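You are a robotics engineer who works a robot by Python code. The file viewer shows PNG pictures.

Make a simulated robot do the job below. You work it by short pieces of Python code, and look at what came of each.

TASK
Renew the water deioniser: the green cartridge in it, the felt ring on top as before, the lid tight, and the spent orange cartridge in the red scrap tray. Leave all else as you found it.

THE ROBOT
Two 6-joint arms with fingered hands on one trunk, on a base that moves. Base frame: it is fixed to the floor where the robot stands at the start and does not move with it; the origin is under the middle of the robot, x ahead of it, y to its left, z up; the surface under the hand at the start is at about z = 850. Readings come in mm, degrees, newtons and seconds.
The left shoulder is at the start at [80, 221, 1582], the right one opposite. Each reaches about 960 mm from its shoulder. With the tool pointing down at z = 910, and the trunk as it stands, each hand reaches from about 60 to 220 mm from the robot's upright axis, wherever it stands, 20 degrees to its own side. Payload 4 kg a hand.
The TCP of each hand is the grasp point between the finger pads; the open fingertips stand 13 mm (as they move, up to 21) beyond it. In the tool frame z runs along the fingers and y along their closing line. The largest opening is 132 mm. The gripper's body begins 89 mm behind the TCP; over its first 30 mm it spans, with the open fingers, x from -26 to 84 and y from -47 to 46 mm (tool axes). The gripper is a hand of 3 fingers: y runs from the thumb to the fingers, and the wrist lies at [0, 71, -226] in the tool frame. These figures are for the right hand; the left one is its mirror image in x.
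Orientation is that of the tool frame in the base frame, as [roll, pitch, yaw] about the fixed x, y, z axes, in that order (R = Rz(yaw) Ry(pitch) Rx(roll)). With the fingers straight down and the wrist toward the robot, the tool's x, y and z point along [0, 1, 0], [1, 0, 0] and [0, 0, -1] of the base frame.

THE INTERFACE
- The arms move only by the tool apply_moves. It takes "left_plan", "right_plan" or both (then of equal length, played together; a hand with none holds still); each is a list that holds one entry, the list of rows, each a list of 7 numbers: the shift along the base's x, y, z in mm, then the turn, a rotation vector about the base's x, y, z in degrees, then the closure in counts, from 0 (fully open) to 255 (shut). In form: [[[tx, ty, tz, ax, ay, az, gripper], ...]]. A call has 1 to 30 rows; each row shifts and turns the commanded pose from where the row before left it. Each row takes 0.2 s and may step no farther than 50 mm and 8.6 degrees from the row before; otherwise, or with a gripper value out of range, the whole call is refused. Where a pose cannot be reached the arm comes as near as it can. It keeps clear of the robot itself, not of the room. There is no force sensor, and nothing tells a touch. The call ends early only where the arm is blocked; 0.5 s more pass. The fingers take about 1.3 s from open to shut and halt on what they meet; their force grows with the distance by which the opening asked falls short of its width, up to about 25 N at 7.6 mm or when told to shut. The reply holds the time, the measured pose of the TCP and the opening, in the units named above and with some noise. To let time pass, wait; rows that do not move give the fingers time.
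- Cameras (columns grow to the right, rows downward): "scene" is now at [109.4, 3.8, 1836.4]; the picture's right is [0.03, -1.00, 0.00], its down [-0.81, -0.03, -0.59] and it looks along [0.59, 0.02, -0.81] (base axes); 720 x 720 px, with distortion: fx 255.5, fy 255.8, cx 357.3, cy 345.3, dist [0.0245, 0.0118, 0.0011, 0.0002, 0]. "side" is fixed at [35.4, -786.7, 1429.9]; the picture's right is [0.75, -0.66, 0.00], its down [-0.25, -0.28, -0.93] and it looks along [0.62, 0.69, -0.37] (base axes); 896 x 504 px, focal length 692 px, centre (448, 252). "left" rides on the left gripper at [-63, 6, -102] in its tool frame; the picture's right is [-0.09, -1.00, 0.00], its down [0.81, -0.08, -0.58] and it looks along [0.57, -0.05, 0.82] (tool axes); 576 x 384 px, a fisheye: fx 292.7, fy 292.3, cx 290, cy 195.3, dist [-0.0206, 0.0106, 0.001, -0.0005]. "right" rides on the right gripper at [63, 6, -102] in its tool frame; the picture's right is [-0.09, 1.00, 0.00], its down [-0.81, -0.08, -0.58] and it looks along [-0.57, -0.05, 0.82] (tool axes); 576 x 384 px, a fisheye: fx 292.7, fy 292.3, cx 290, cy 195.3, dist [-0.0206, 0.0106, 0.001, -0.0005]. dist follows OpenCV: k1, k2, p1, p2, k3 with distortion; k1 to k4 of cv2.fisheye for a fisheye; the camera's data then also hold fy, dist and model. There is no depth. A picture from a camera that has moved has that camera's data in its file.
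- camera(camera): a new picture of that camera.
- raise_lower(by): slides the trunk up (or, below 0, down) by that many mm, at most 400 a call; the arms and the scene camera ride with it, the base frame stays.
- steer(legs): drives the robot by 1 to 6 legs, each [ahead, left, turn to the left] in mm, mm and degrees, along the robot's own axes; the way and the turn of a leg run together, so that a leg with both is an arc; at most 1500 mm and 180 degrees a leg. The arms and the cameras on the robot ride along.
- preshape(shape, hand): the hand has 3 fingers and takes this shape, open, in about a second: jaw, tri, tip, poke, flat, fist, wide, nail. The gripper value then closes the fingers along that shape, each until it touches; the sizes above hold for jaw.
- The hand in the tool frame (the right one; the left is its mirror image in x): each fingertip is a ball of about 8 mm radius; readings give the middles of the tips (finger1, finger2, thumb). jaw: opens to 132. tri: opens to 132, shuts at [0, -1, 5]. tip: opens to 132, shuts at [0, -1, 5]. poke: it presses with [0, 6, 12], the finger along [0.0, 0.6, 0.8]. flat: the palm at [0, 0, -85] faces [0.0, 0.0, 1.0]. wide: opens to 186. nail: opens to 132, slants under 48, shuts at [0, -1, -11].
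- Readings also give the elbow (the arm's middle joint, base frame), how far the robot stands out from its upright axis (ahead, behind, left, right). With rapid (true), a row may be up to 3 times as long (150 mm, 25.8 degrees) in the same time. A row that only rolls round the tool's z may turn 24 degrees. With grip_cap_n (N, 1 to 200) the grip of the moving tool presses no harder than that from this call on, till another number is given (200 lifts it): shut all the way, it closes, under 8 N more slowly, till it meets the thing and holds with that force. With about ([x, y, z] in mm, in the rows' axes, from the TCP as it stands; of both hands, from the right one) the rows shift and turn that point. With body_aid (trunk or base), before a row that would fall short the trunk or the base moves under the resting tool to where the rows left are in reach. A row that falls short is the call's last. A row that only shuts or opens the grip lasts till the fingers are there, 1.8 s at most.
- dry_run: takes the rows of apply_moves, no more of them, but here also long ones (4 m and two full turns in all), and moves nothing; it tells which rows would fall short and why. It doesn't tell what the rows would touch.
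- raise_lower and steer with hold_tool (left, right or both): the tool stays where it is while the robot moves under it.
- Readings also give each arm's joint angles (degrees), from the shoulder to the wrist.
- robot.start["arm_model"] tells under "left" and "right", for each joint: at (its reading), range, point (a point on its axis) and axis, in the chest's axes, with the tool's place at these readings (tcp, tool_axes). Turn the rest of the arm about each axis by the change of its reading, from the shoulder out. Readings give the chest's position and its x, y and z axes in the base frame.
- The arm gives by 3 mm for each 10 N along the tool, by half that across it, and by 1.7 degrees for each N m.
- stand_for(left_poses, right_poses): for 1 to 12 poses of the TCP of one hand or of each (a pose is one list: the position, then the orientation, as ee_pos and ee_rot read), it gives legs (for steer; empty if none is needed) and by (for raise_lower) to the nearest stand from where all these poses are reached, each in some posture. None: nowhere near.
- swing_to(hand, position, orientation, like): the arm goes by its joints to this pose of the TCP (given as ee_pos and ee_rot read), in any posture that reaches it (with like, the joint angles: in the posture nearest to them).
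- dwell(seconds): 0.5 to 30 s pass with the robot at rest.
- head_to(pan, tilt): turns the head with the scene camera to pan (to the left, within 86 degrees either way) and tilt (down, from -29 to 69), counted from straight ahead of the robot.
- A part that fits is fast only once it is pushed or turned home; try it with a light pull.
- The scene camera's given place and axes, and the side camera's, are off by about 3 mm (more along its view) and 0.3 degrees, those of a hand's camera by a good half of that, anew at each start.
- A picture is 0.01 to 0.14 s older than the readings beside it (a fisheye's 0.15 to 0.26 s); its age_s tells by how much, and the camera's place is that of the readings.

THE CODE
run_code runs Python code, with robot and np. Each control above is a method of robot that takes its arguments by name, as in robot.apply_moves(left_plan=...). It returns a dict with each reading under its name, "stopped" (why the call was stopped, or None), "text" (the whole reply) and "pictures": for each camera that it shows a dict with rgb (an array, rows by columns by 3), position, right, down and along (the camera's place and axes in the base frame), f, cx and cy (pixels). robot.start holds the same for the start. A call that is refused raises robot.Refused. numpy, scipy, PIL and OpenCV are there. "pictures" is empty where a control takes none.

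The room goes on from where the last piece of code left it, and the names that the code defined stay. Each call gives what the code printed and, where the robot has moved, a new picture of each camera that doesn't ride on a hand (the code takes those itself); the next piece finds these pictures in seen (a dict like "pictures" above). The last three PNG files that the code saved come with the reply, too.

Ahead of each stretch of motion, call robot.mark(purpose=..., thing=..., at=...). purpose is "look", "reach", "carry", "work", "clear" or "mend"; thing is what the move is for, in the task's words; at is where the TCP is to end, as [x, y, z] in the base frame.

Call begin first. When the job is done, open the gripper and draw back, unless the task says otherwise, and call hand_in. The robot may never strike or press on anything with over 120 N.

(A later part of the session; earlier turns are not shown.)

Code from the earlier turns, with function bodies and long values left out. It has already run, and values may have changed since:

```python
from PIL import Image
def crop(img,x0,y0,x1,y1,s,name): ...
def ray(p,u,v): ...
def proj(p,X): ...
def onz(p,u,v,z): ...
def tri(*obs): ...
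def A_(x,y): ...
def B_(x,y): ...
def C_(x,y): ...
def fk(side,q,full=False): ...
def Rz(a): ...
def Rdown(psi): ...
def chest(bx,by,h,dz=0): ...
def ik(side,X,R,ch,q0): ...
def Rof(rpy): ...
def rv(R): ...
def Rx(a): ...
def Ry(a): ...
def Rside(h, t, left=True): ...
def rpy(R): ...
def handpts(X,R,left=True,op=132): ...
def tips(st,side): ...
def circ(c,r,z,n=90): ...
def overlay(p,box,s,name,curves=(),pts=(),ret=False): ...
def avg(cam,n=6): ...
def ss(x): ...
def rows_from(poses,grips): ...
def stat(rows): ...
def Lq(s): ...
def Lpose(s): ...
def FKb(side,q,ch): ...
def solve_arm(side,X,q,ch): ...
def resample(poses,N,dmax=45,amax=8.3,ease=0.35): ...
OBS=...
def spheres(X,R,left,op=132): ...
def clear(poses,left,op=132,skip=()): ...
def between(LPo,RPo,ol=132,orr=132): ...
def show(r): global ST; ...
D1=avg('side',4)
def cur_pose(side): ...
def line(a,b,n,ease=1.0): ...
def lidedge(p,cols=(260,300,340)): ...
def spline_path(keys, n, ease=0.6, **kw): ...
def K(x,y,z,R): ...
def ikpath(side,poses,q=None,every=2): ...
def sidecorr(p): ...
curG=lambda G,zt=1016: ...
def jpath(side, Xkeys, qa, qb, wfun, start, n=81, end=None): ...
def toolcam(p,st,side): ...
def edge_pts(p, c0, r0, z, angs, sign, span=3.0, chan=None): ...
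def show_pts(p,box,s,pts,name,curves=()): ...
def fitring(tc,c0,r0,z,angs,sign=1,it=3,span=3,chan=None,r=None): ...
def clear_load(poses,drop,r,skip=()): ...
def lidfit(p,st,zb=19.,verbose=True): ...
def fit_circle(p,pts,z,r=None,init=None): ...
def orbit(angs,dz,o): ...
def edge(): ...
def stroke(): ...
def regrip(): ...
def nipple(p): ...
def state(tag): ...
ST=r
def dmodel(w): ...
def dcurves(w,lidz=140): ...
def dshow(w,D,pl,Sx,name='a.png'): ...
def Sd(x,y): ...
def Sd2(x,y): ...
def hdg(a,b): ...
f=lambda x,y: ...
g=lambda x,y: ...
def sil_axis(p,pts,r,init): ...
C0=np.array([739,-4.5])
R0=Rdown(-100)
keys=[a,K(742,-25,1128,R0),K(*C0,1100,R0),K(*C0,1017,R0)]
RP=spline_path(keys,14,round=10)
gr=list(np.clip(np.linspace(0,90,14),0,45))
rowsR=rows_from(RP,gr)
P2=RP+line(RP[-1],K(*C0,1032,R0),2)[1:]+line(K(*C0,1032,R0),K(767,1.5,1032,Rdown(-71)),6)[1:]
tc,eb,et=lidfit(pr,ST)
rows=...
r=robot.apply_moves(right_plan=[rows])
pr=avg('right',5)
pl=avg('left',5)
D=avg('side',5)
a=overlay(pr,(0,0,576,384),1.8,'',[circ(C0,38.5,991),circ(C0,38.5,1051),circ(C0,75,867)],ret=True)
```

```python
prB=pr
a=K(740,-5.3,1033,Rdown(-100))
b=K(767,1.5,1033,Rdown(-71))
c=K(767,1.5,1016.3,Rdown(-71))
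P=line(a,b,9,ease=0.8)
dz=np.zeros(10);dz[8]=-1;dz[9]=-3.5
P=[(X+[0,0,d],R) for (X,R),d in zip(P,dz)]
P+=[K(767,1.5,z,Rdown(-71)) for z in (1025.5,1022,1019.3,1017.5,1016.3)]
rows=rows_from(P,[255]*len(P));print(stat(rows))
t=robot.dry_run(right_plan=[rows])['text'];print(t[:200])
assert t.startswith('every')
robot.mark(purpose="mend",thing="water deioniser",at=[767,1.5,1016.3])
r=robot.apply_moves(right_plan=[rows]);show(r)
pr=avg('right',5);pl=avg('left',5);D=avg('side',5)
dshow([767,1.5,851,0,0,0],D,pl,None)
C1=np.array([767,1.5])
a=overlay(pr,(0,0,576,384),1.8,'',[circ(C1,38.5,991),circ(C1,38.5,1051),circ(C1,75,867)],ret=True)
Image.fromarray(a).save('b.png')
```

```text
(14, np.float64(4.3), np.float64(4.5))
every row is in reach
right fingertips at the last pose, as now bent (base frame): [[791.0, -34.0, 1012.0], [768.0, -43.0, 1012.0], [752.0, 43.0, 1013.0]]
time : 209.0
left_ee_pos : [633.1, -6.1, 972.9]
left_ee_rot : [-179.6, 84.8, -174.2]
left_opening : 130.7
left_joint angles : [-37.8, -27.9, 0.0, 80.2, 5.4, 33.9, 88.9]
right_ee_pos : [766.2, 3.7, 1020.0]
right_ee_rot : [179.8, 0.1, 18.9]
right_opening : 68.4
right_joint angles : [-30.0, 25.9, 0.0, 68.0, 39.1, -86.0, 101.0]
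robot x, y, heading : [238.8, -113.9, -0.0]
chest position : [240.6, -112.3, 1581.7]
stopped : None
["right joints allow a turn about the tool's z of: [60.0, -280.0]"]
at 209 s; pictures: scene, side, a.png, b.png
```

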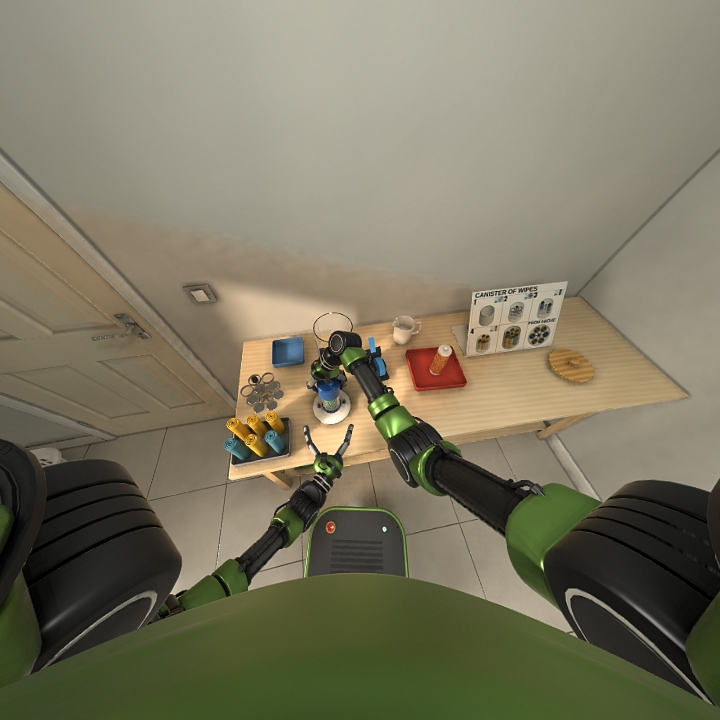

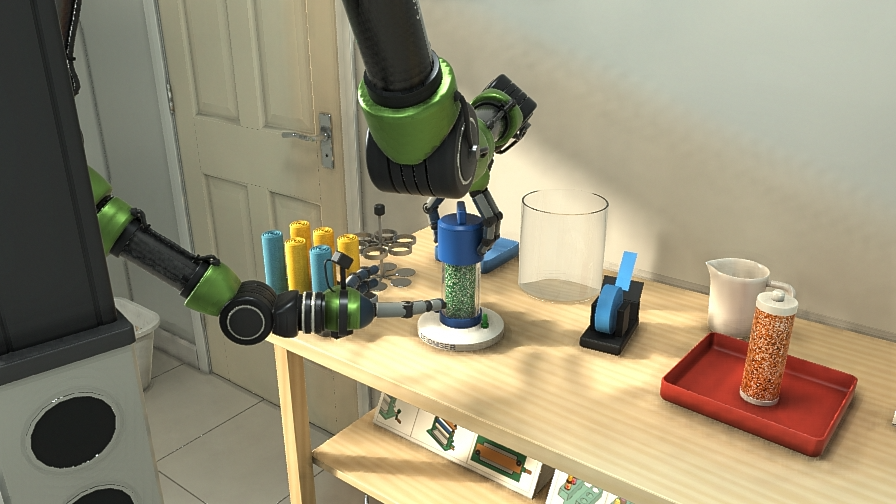

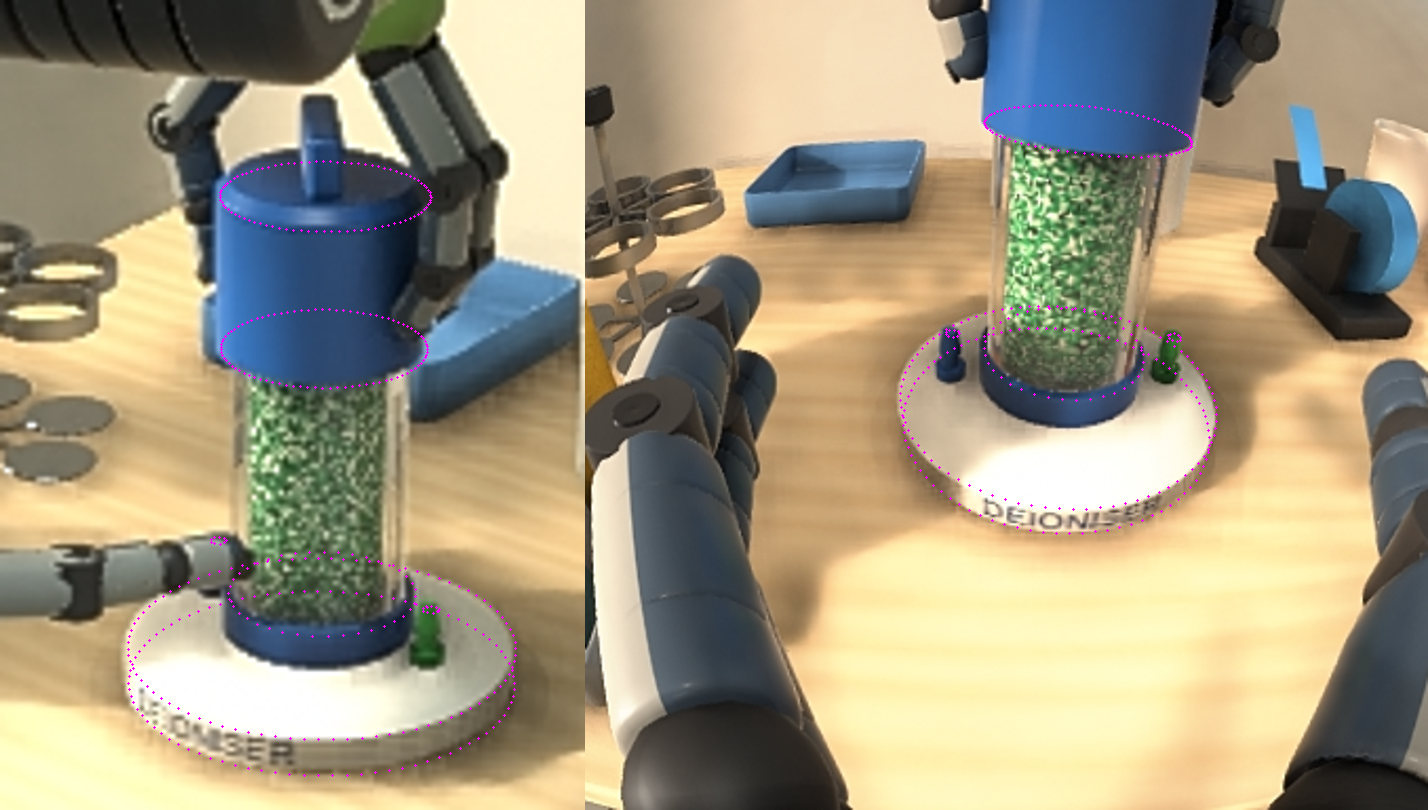

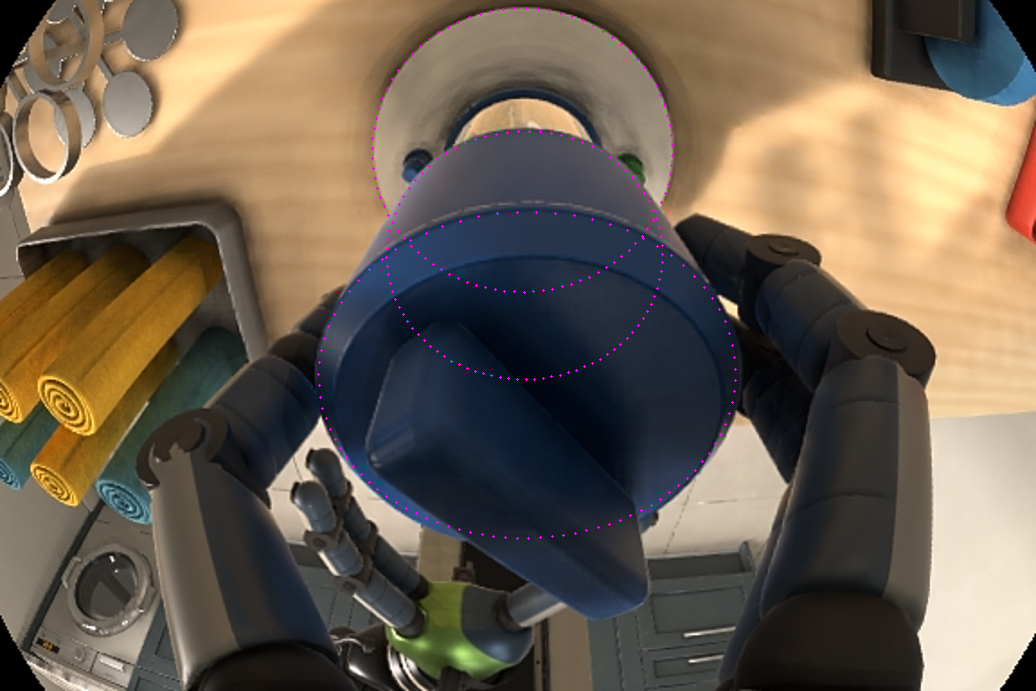

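```python
zs=[]
for _ in range(8):
    q=robot.camera(camera='right');zs.append(q.get('right_ee_pos'))
print(np.mean(zs,0) if zs[0] is not None else None)
box=(400,185,520,360)
cu=dcurves([767,1.5,851,0,0,0])
a=overlay(sidecorr(D1),box,5,'',cu[:2]+cu[3:4],ret=True);b=overlay(sidecorr(D),box,5,'',cu[:2]+cu[3:4],ret=True)
Image.fromarray(np.hstack([a,b])).save('a.png')
x=np.hstack([prB['rgb'][:360,150:440],pr['rgb'][:360,150:440]])
Image.fromarray(x).resize((x.shape[1]*2,x.shape[0]*2),Image.BICUBIC).save('b.png')
OBS['deion']=(767,1.5,39,1055);OBS['dbase']=(767,1.5,76,868);OBS['cart']=(767,1.5,36,1078);OBS['nipG']=(777,-47,7,901);OBS['nipB']=(757,50,7,901)
R1=Rdown(-71)
RP=spline_path([K(767,1.5,1016.3,R1),K(767,1.5,1112,R1),K(690,-120,1170,Rdown(-71))],10,round=10)
L0=cur_pose('left')
LP=line(L0,(L0[0]+[-110,-5,45],L0[1]),10,ease=0.7)
rowsR=rows_from(RP,[30]*4+[0]*6);rowsL=rows_from(LP,[0]*10)
print(stat(rowsR),stat(rowsL))
for X,R in RP: print(X.round(1))
print(clear(RP[4:],False,120));print(clear(LP,True,132));print(between(LP,RP))
print(ikpath('right',RP)[0]);print(ikpath('left',LP)[0])
print(robot.dry_run(right_plan=[rowsR],left_plan=[rowsL])['text'][:500])
```

```text
None
(10, np.float64(31.7), np.float64(0.0)) (10, np.float64(15.9), np.float64(0.0))
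[ 767.     1.5 1016.3]
[ 767.     1.5 1030.3]
[ 767.     1.5 1051.3]
[ 767.     1.5 1077.7]
[ 764.9   -1.8 1107. ]
[ 751.1  -23.6 1124. ]
[ 735.3  -48.5 1135.8]
[ 720.5  -71.9 1147. ]
[ 707.4  -92.6 1156.9]
[ 696.9 -109.1 1164.8]
[ 690. -120. 1170.]
[('cart', (28, 0)), ('deion', (44, 0)), ('glass', (149, 0)), ('roll2', (151, 0)), ('roll1', (181, 0))]
[('roll1', (76, 2)), ('roll2', (91, 0)), ('gtray1', (91, 0)), ('deion', (97, 0)), ('cart', (100, 0))]
(94, 0)
[(0, [-30, 27, 66, 39, -85, 100], 0.0), (2, [-30, 27, 72, 39, -90, 104], 0.0), (4, [-29, 27, 80, 40, -97, 109], 0.0), (6, [-26, 21, 95, 41, -105, 113], 0.0), (8, [-23, 16, 106, 44, -112, 115], 0.0), (10, [-20, 13, 112, 45, -115, 116], 2.6)]
[(0, [-37, -28, 80, 3, 34, 91], 0.0), (2, [-42, -30, 82, 13, 34, 83], 0.0), (4, [-55, -33, 85, 35, 38, 66], 0.0), (6, [-77, -35, 89, 60, 50, 49], 0.0), (8, [-98, -36, 92, 78, 66, 40], 0.0), (10, [-107, -36, 93, 84, 73, 37], 3.1)]
left hand would fall short: row 10 (row 10: joint 1 at its end (1 is at the shoulder); short by 4.0 mm and 0.0 degrees; no clear posture reaches the last pose from here; it does with the base 0.0 mm ahead and 100.0 to the left; it does with the tool turned by [-1.0, 0.0, -15.0] degrees about the base axes; with body_aid the robot looks for a place from which the rows are in reach)
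right hand would fall short: row 10 (row 10: joint 5 at its end (1 is at the shoulder); short by 5.0 mm and 0.0 degr
at 209 s; pictures: scene, side, a.png, b.png
```

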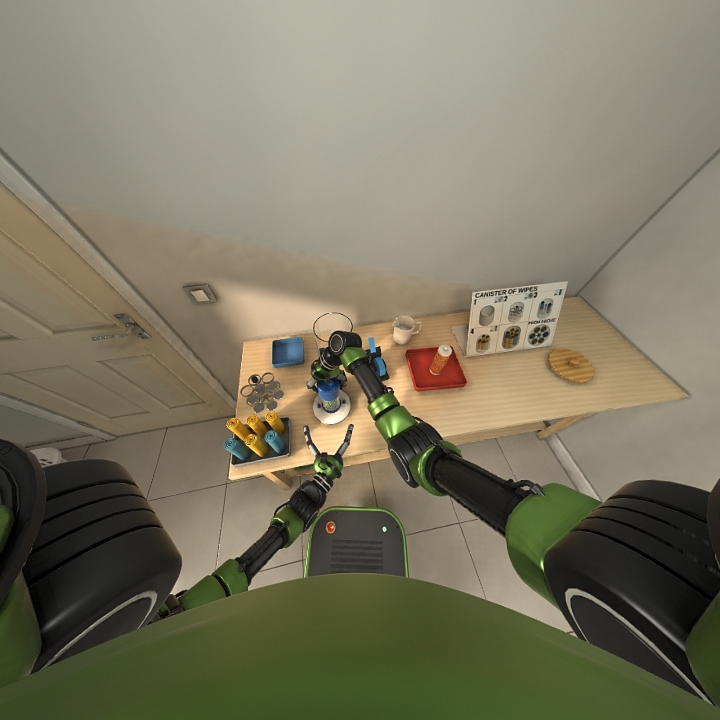

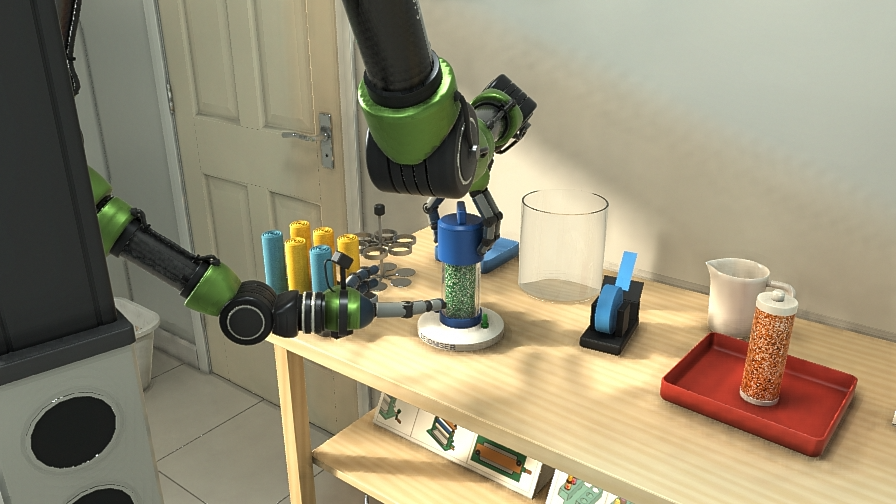

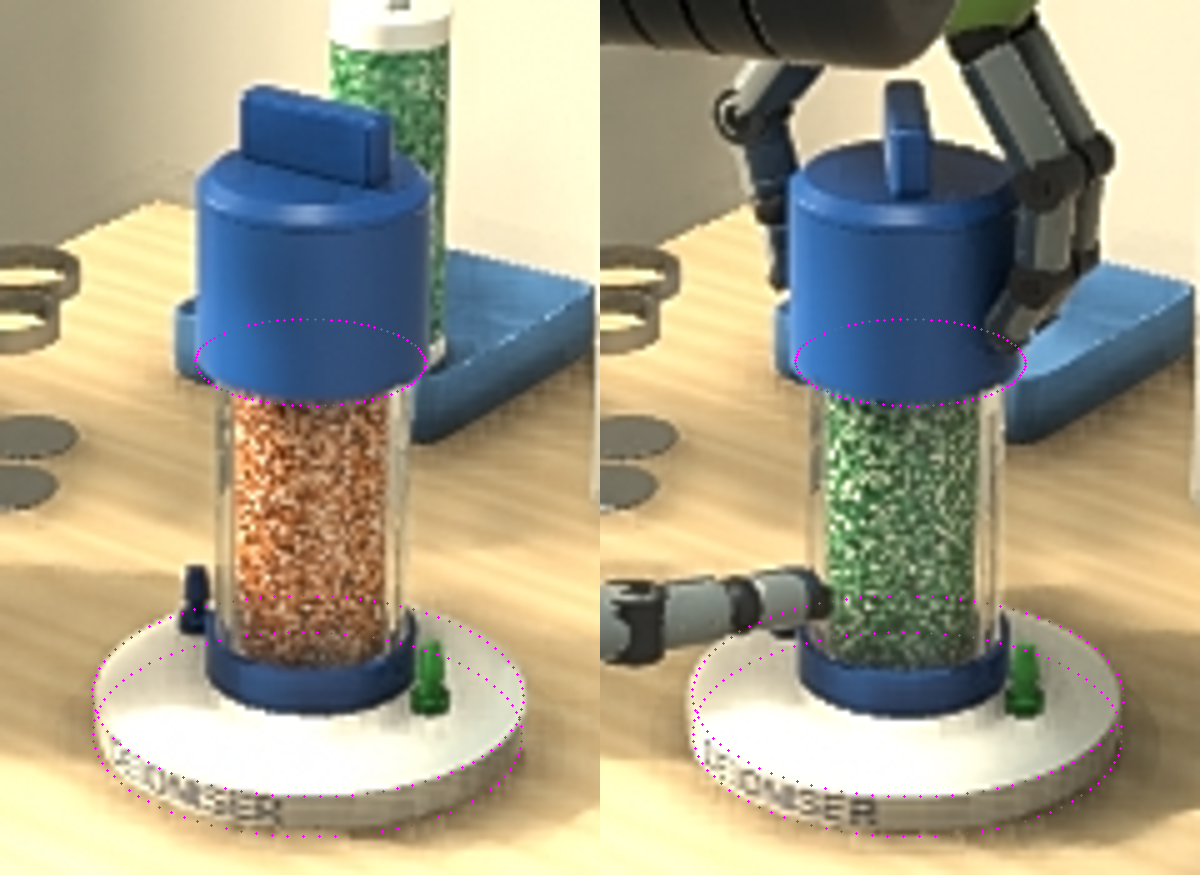

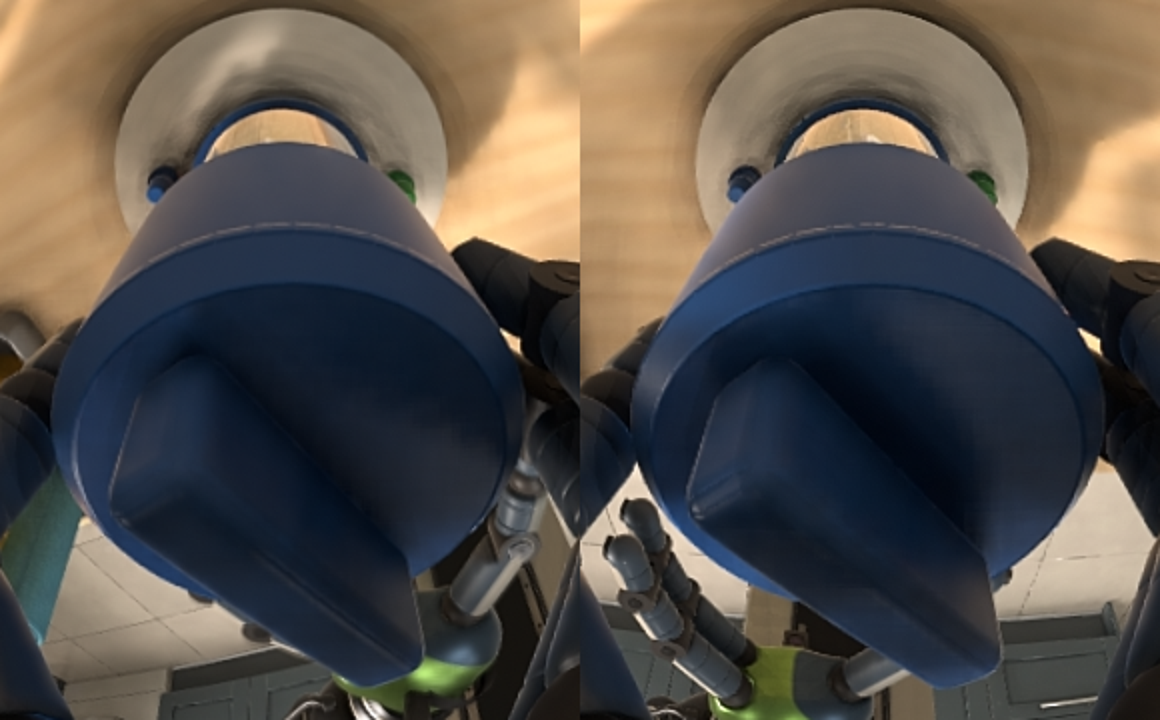

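```python
R1=Rdown(-71)
RP=spline_path([K(767,1.5,1016.3,R1),K(767,1.5,1115,R1),K(755,-175,1155,Rdown(-80))],10,round=10)
L0=cur_pose('left')
LP=line(L0,(L0[0]+[-65,0,15],Rz(-12)@L0[1]),10,ease=0.7)
rowsR=[[0,0,0,0,0,0,30]]+rows_from(RP,[30]*3+[15]+[0]*6);rowsL=[[0]*7]+rows_from(LP,[0]*10)
print(stat(rowsR),stat(rowsL))
print(clear(RP[4:],False,132));print(clear(LP,True,132));print(between(LP,RP))
print(ikpath('right',RP)[0]);print(ikpath('left',LP)[0])
t=robot.dry_run(right_plan=[rowsR],left_plan=[rowsL])['text'];print(t[:500])
if t.startswith('every'):
    robot.mark(purpose="clear",thing="lid",at=[755,-175,1155])
    r=robot.apply_moves(right_plan=[rowsR],left_plan=[rowsL]);show(r)
    DF=avg('side',12);plF=avg('left',5);SF=avg('scene',5)
    a=overlay(sidecorr(D1),box,5,'',[],ret=True);b=overlay(sidecorr(DF),box,5,'',[],ret=True)
    Image.fromarray(np.hstack([a,b])).save('a.png')
    Image.fromarray(plF['rgb']).resize((1152,768),Image.BICUBIC).save('b.png')
```

```text
(11, np.float64(35.3), np.float64(1.8)) (11, np.float64(8.9), np.float64(1.6))
[('cart', (31, 1)), ('deion', (50, 0)), ('glass', (153, 0)), ('roll2', (157, 0)), ('roll1', (185, 0))]
[('roll1', (74, 4)), ('roll2', (91, 0)), ('gtray1', (91, 0)), ('deion', (97, 0)), ('cart', (100, 0))]
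(94, 0)
[(0, [-30, 27, 66, 39, -85, 100], 0.0), (2, [-30, 27, 72, 39, -90, 104], 0.0), (4, [-29, 27, 82, 40, -98, 110], 0.0), (6, [-22, 22, 93, 41, -104, 112], 0.0), (8, [-16, 19, 100, 43, -109, 112], 0.0), (10, [-11, 17, 104, 44, -113, 112], 0.0)]
[(0, [-37, -28, 80, 3, 34, 91], 0.0), (2, [-36, -29, 81, 0, 34, 94], 0.0), (4, [-35, -31, 82, -7, 35, 99], 0.0), (6, [-32, -34, 84, -17, 37, 106], 0.0), (8, [-29, -36, 85, -27, 39, 114], 0.0), (10, [-25, -37, 86, -34, 41, 119], 0.0)]
every row is in reach
left fingertips at the last pose, as now bent (base frame): [[584.0, 64.0, 999.0], [581.0, 65.0, 975.0], [564.0, -84.0, 987.0]]
right fingertips at the last pose, as now bent (base frame): [[773.0, -213.0, 1151.0], [750.0, -219.0, 1151.0], [746.0, -131.0, 1152.0]]
time : 212.8
left_ee_pos : [569.1, -8.3, 987.6]
left_ee_rot : [-178.2, 84.9, 175.0]
left_opening : 130.7
left_joint angles : [-28.5, -36.9, 0.0, 86.4, -28.8, 40.2, 114.9]
right_ee_pos : [753.9, -175.0, 1154.4]
right_ee_rot : [179.6, -0.1, 10.0]
right_opening : 131.5
right_joint angles : [-11.6, 16.9, 0.0, 104.7, 43.8, -112.8, 112.3]
robot x, y, heading : [238.8, -113.9, -0.0]
chest position : [239.3, -114.1, 1582.2]
stopped : None
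["left joints allow a turn about the tool's z of: [30.0, -120.0]", "right joints allow a turn about the tool's z of: [70.0, 0.0]"]
at 213 s; pictures: scene, side, a.png, b.png
```

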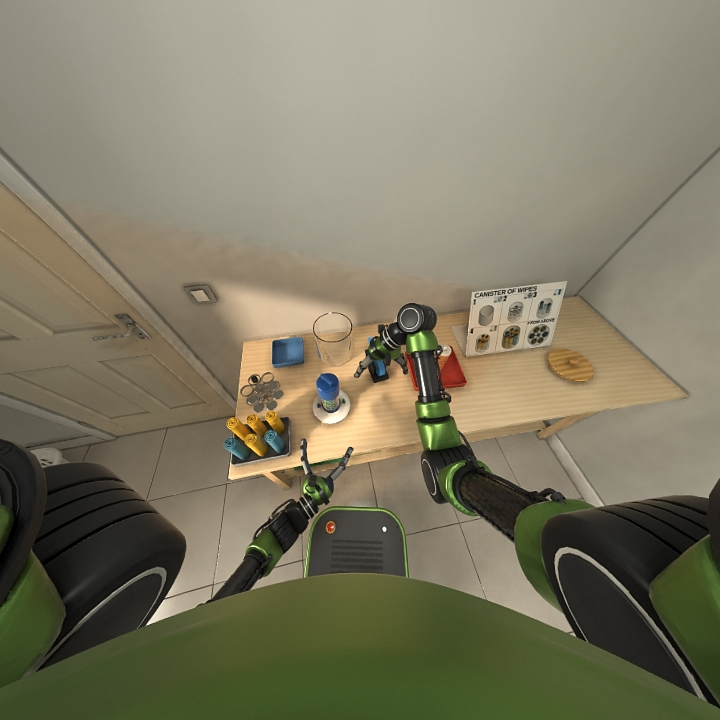

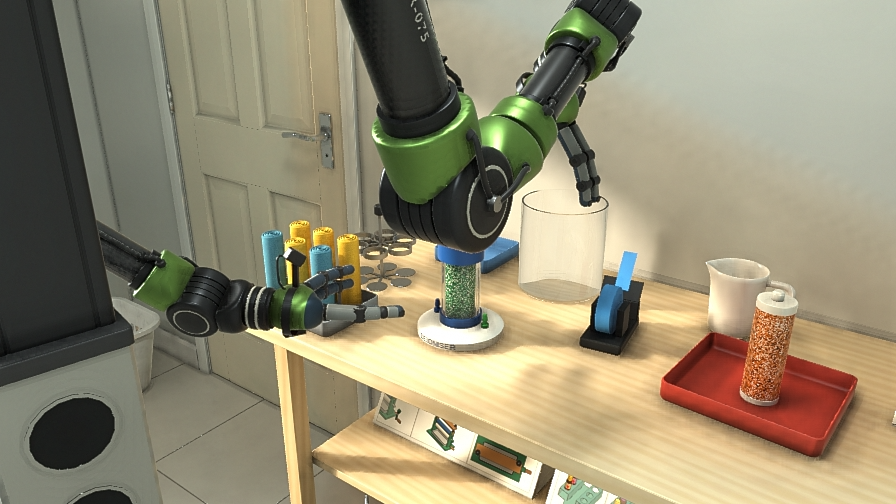

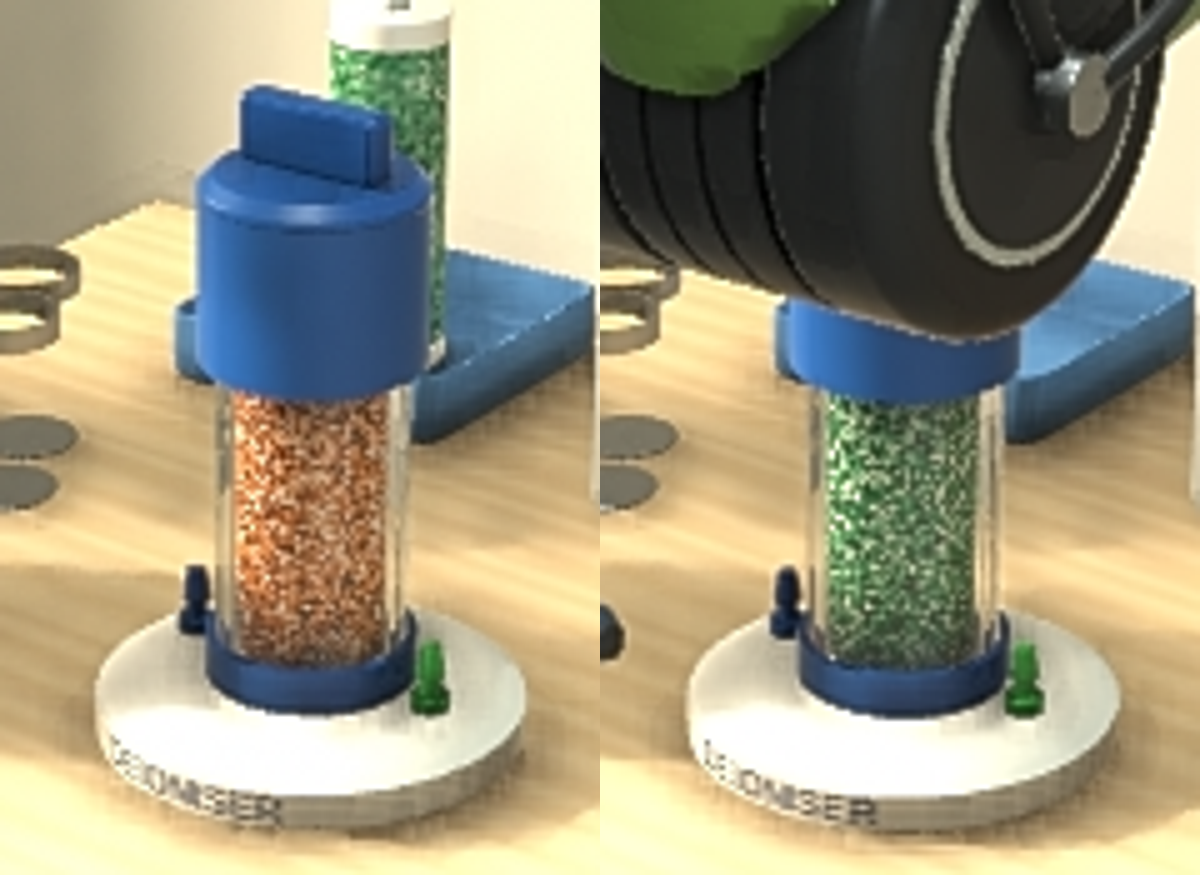

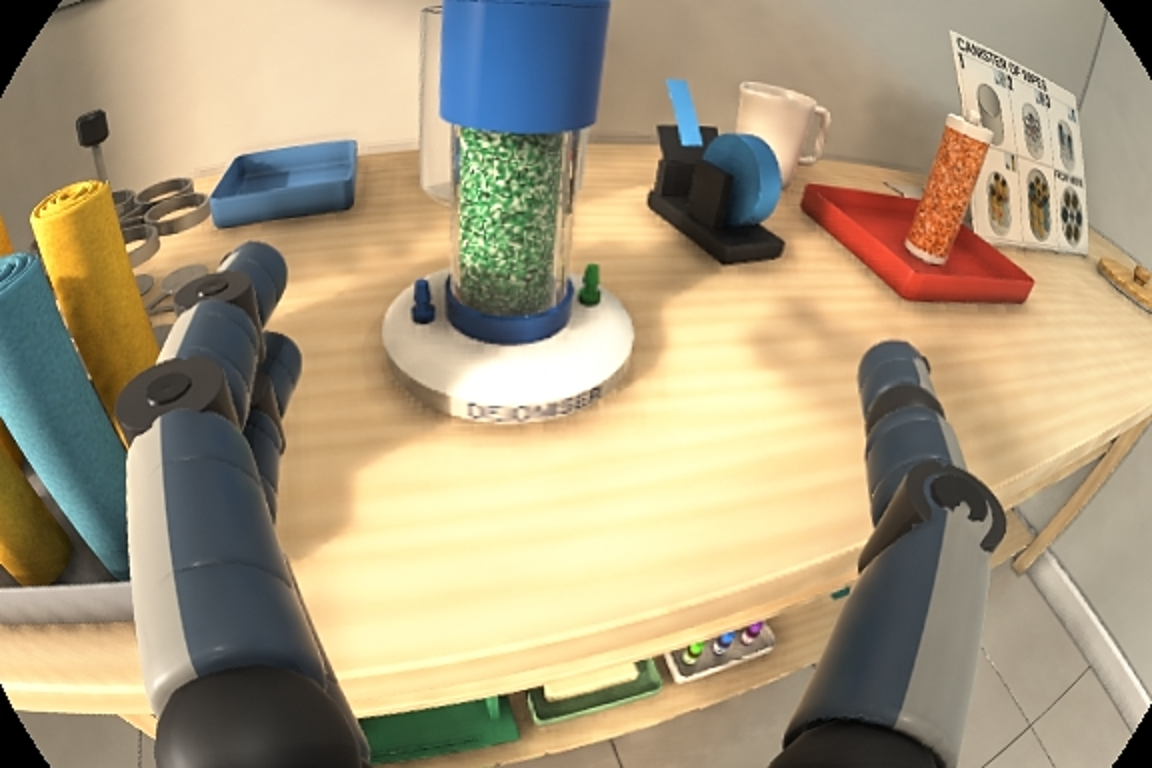

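```python
from scipy.ndimage import gaussian_filter1d
def edges(p,cx):
    g=p['rgb'].astype(float)
    out=[]
    band=g[:,cx-7:cx+8].mean(1)
    for name,(y0,y1),ch in [('lid bottom',(259,271),band[:,2]-band[:,1]),('collar top',(313,322),band[:,2]-band[:,1]),('collar bottom',(323,332),band[:,0])]:
        v=ch[y0:y1];lo=v[:2].mean();hi=v[-2:].mean()
        out.append((name,round(y0+((v-hi)/(lo-hi)).sum()-.5,2)))
    return out
e1=edges(D1,462);e2=edges(DF,461);print(e1);print(e2)
print('lid-collar px',e1[2][1]-e1[0][1],e2[2][1]-e2[0][1],e1[1][1]-e1[0][1],e2[1][1]-e2[0][1])
print('px per mm', proj(DF,np.array([[742,-27,990.]]))[0,1]-proj(DF,np.array([[742,-27,991.]]))[0,1])
S0=robot.start['pictures']['side']['rgb']
x=np.vstack([S0[170:480,230:896],DF['rgb'][170:480,230:896]])
Image.fromarray(x).resize((int(x.shape[1]*1.7),int(x.shape[0]*1.7)),Image.BICUBIC).save('a.png')
```

```text
[('lid bottom', np.float64(265.13)), ('collar top', np.float64(317.4)), ('collar bottom', np.float64(327.62))]
[('lid bottom', np.float64(265.39)), ('collar top', np.float64(317.68)), ('collar bottom', np.float64(328.27))]
lid-collar px 62.49000000000001 62.879999999999995 52.26999999999998 52.29000000000002
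px per mm 0.5661851343141393
at 213 s; pictures: a.png
```

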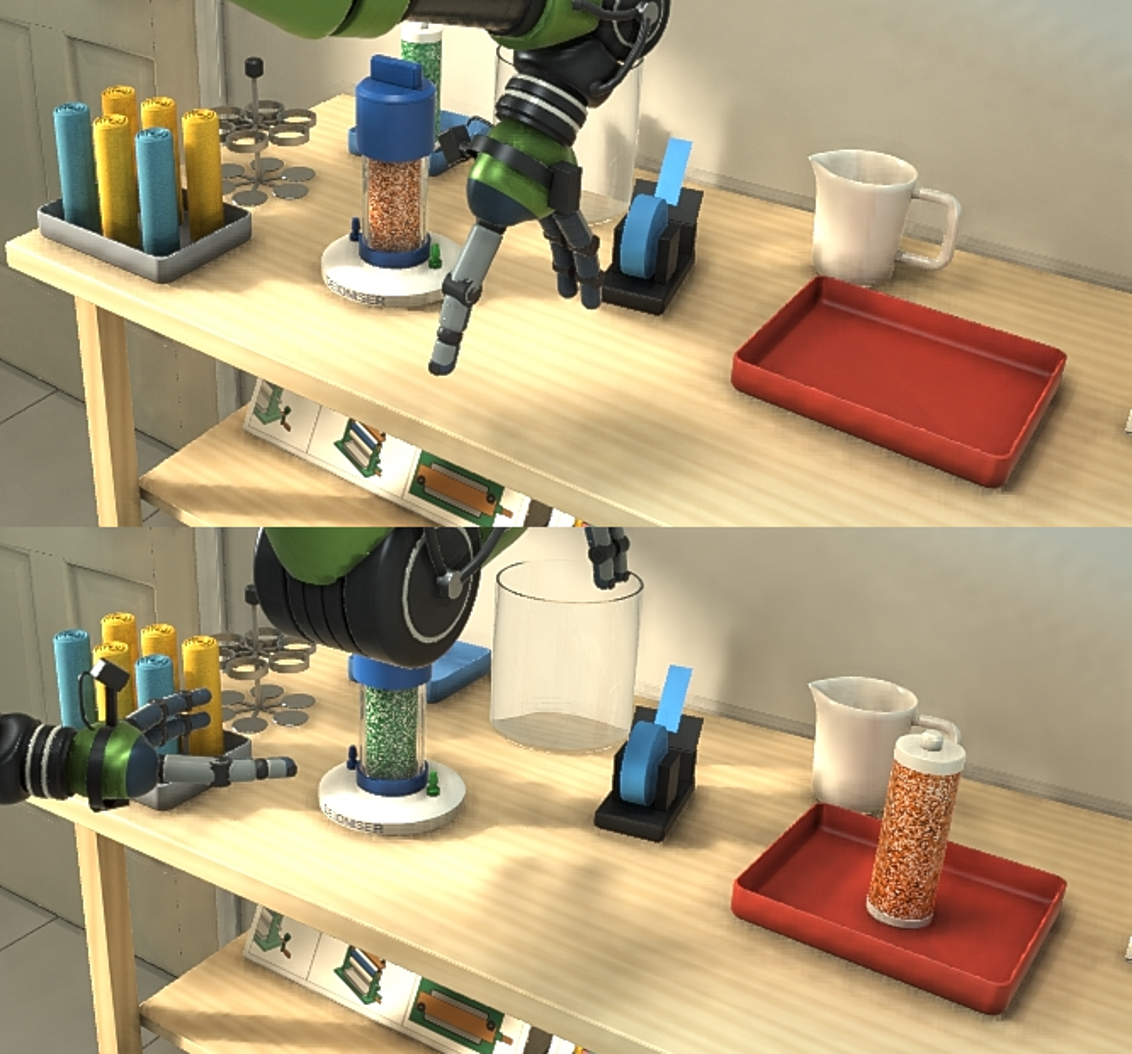

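```python
from scipy.ndimage import map_coordinates,gaussian_filter
def zprof(p,c,r,zs,angs,ch):
    g=ch(p['rgb'].astype(float));o=[]
    for z in zs:
        a=np.radians(angs);uv=proj(p,np.stack([c[0]+r*np.cos(a),c[1]+r*np.sin(a),np.full(len(a),z)],1))
        o.append(map_coordinates(g,[uv[:,1],uv[:,0]],order=3).mean())
    return np.array(o)
def peak(zs,v,sign,der=True):
    d=gaussian_filter1d(v,5,order=1 if der else 0)*sign
    i=np.argmax(d[10:-10])+10;return round(float(zs[i]),2)
lum=lambda g:g@[.299,.587,.114]
ang=np.arange(-132-30,-132+31,1.5)
for name,p,c in [('start',D1,(767,1.5)),('held',D,(764.6,2)),('final',DF,(764.2,1.6))]:
    p=sidecorr(p);res={}
    zs=np.arange(860,876,.1);res['collar foot']=peak(zs,zprof(p,c,36,zs,ang,lum),-1)
    zs=np.arange(880,896,.1);res['collar top']=peak(zs,zprof(p,c,36,zs,ang,lum),1)
    zs=np.arange(984,999,.1);res['lid bottom']=peak(zs,zprof(p,c,38.5,zs,ang,lum),-1)
    res['lid bottom R']=peak(zs,zprof(p,c,38.5,zs,ang,lambda g:g[...,0]),-1)
    if name!='final':
        zs=np.arange(1045,1062,.1);v=zprof(p,c,38.5,zs,ang,lum);res['lid shoulder']=peak(zs,v,1)
    print(name,res)
```

```text
start {'collar foot': 874.9, 'collar top': 885.5, 'lid bottom': 987.0, 'lid bottom R': 992.5, 'lid shoulder': 1053.7}
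held {'collar foot': 874.9, 'collar top': 890.5, 'lid bottom': 986.7, 'lid bottom R': 992.6, 'lid shoulder': 1053.8}
final {'collar foot': 874.9, 'collar top': 890.4, 'lid bottom': 987.0, 'lid bottom R': 987.0}
at 213 s; pictures: none, as the robot has not moved
```

```python
def half(zs,v):
    lo=v[:15].mean();hi=v[-15:].mean();return round(float(zs[0]+((v-hi)/(lo-hi)).sum()*(zs[1]-zs[0])),2)
for name,p,c in [('start',D1,(767,1.5)),('held',D,(764.6,2)),('final',DF,(764.2,1.6))]:
    p=sidecorr(p);res={}
    zs=np.arange(866,884,.1);v=zprof(p,c,36,zs,ang,lum);res['collar foot']=peak(zs,v,-1),half(zs,v)
    zs=np.arange(984,999,.1);v=zprof(p,c,38.5,zs,ang,lambda g:g[...,2]-(g[...,0]+g[...,1])/2);res['lid bottom']=peak(zs,v,1),half(zs,v)
    if name!='final':
        zs=np.arange(1045,1062,.1);v=zprof(p,c,38.5,zs,ang,lum);res['lid shoulder']=peak(zs,v,1)
    print(name,res)
```

```text
start {'collar foot': (876.0, 875.65), 'lid bottom': (992.6, 992.11), 'lid shoulder': 1053.7}
held {'collar foot': (875.5, 875.24), 'lid bottom': (992.3, 992.18), 'lid shoulder': 1053.8}
final {'collar foot': (875.8, 875.54), 'lid bottom': (992.5, 992.35)}
at 213 s; pictures: none, as the robot has not moved
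```

Request:
hand_in()

```text
Handed in.
```

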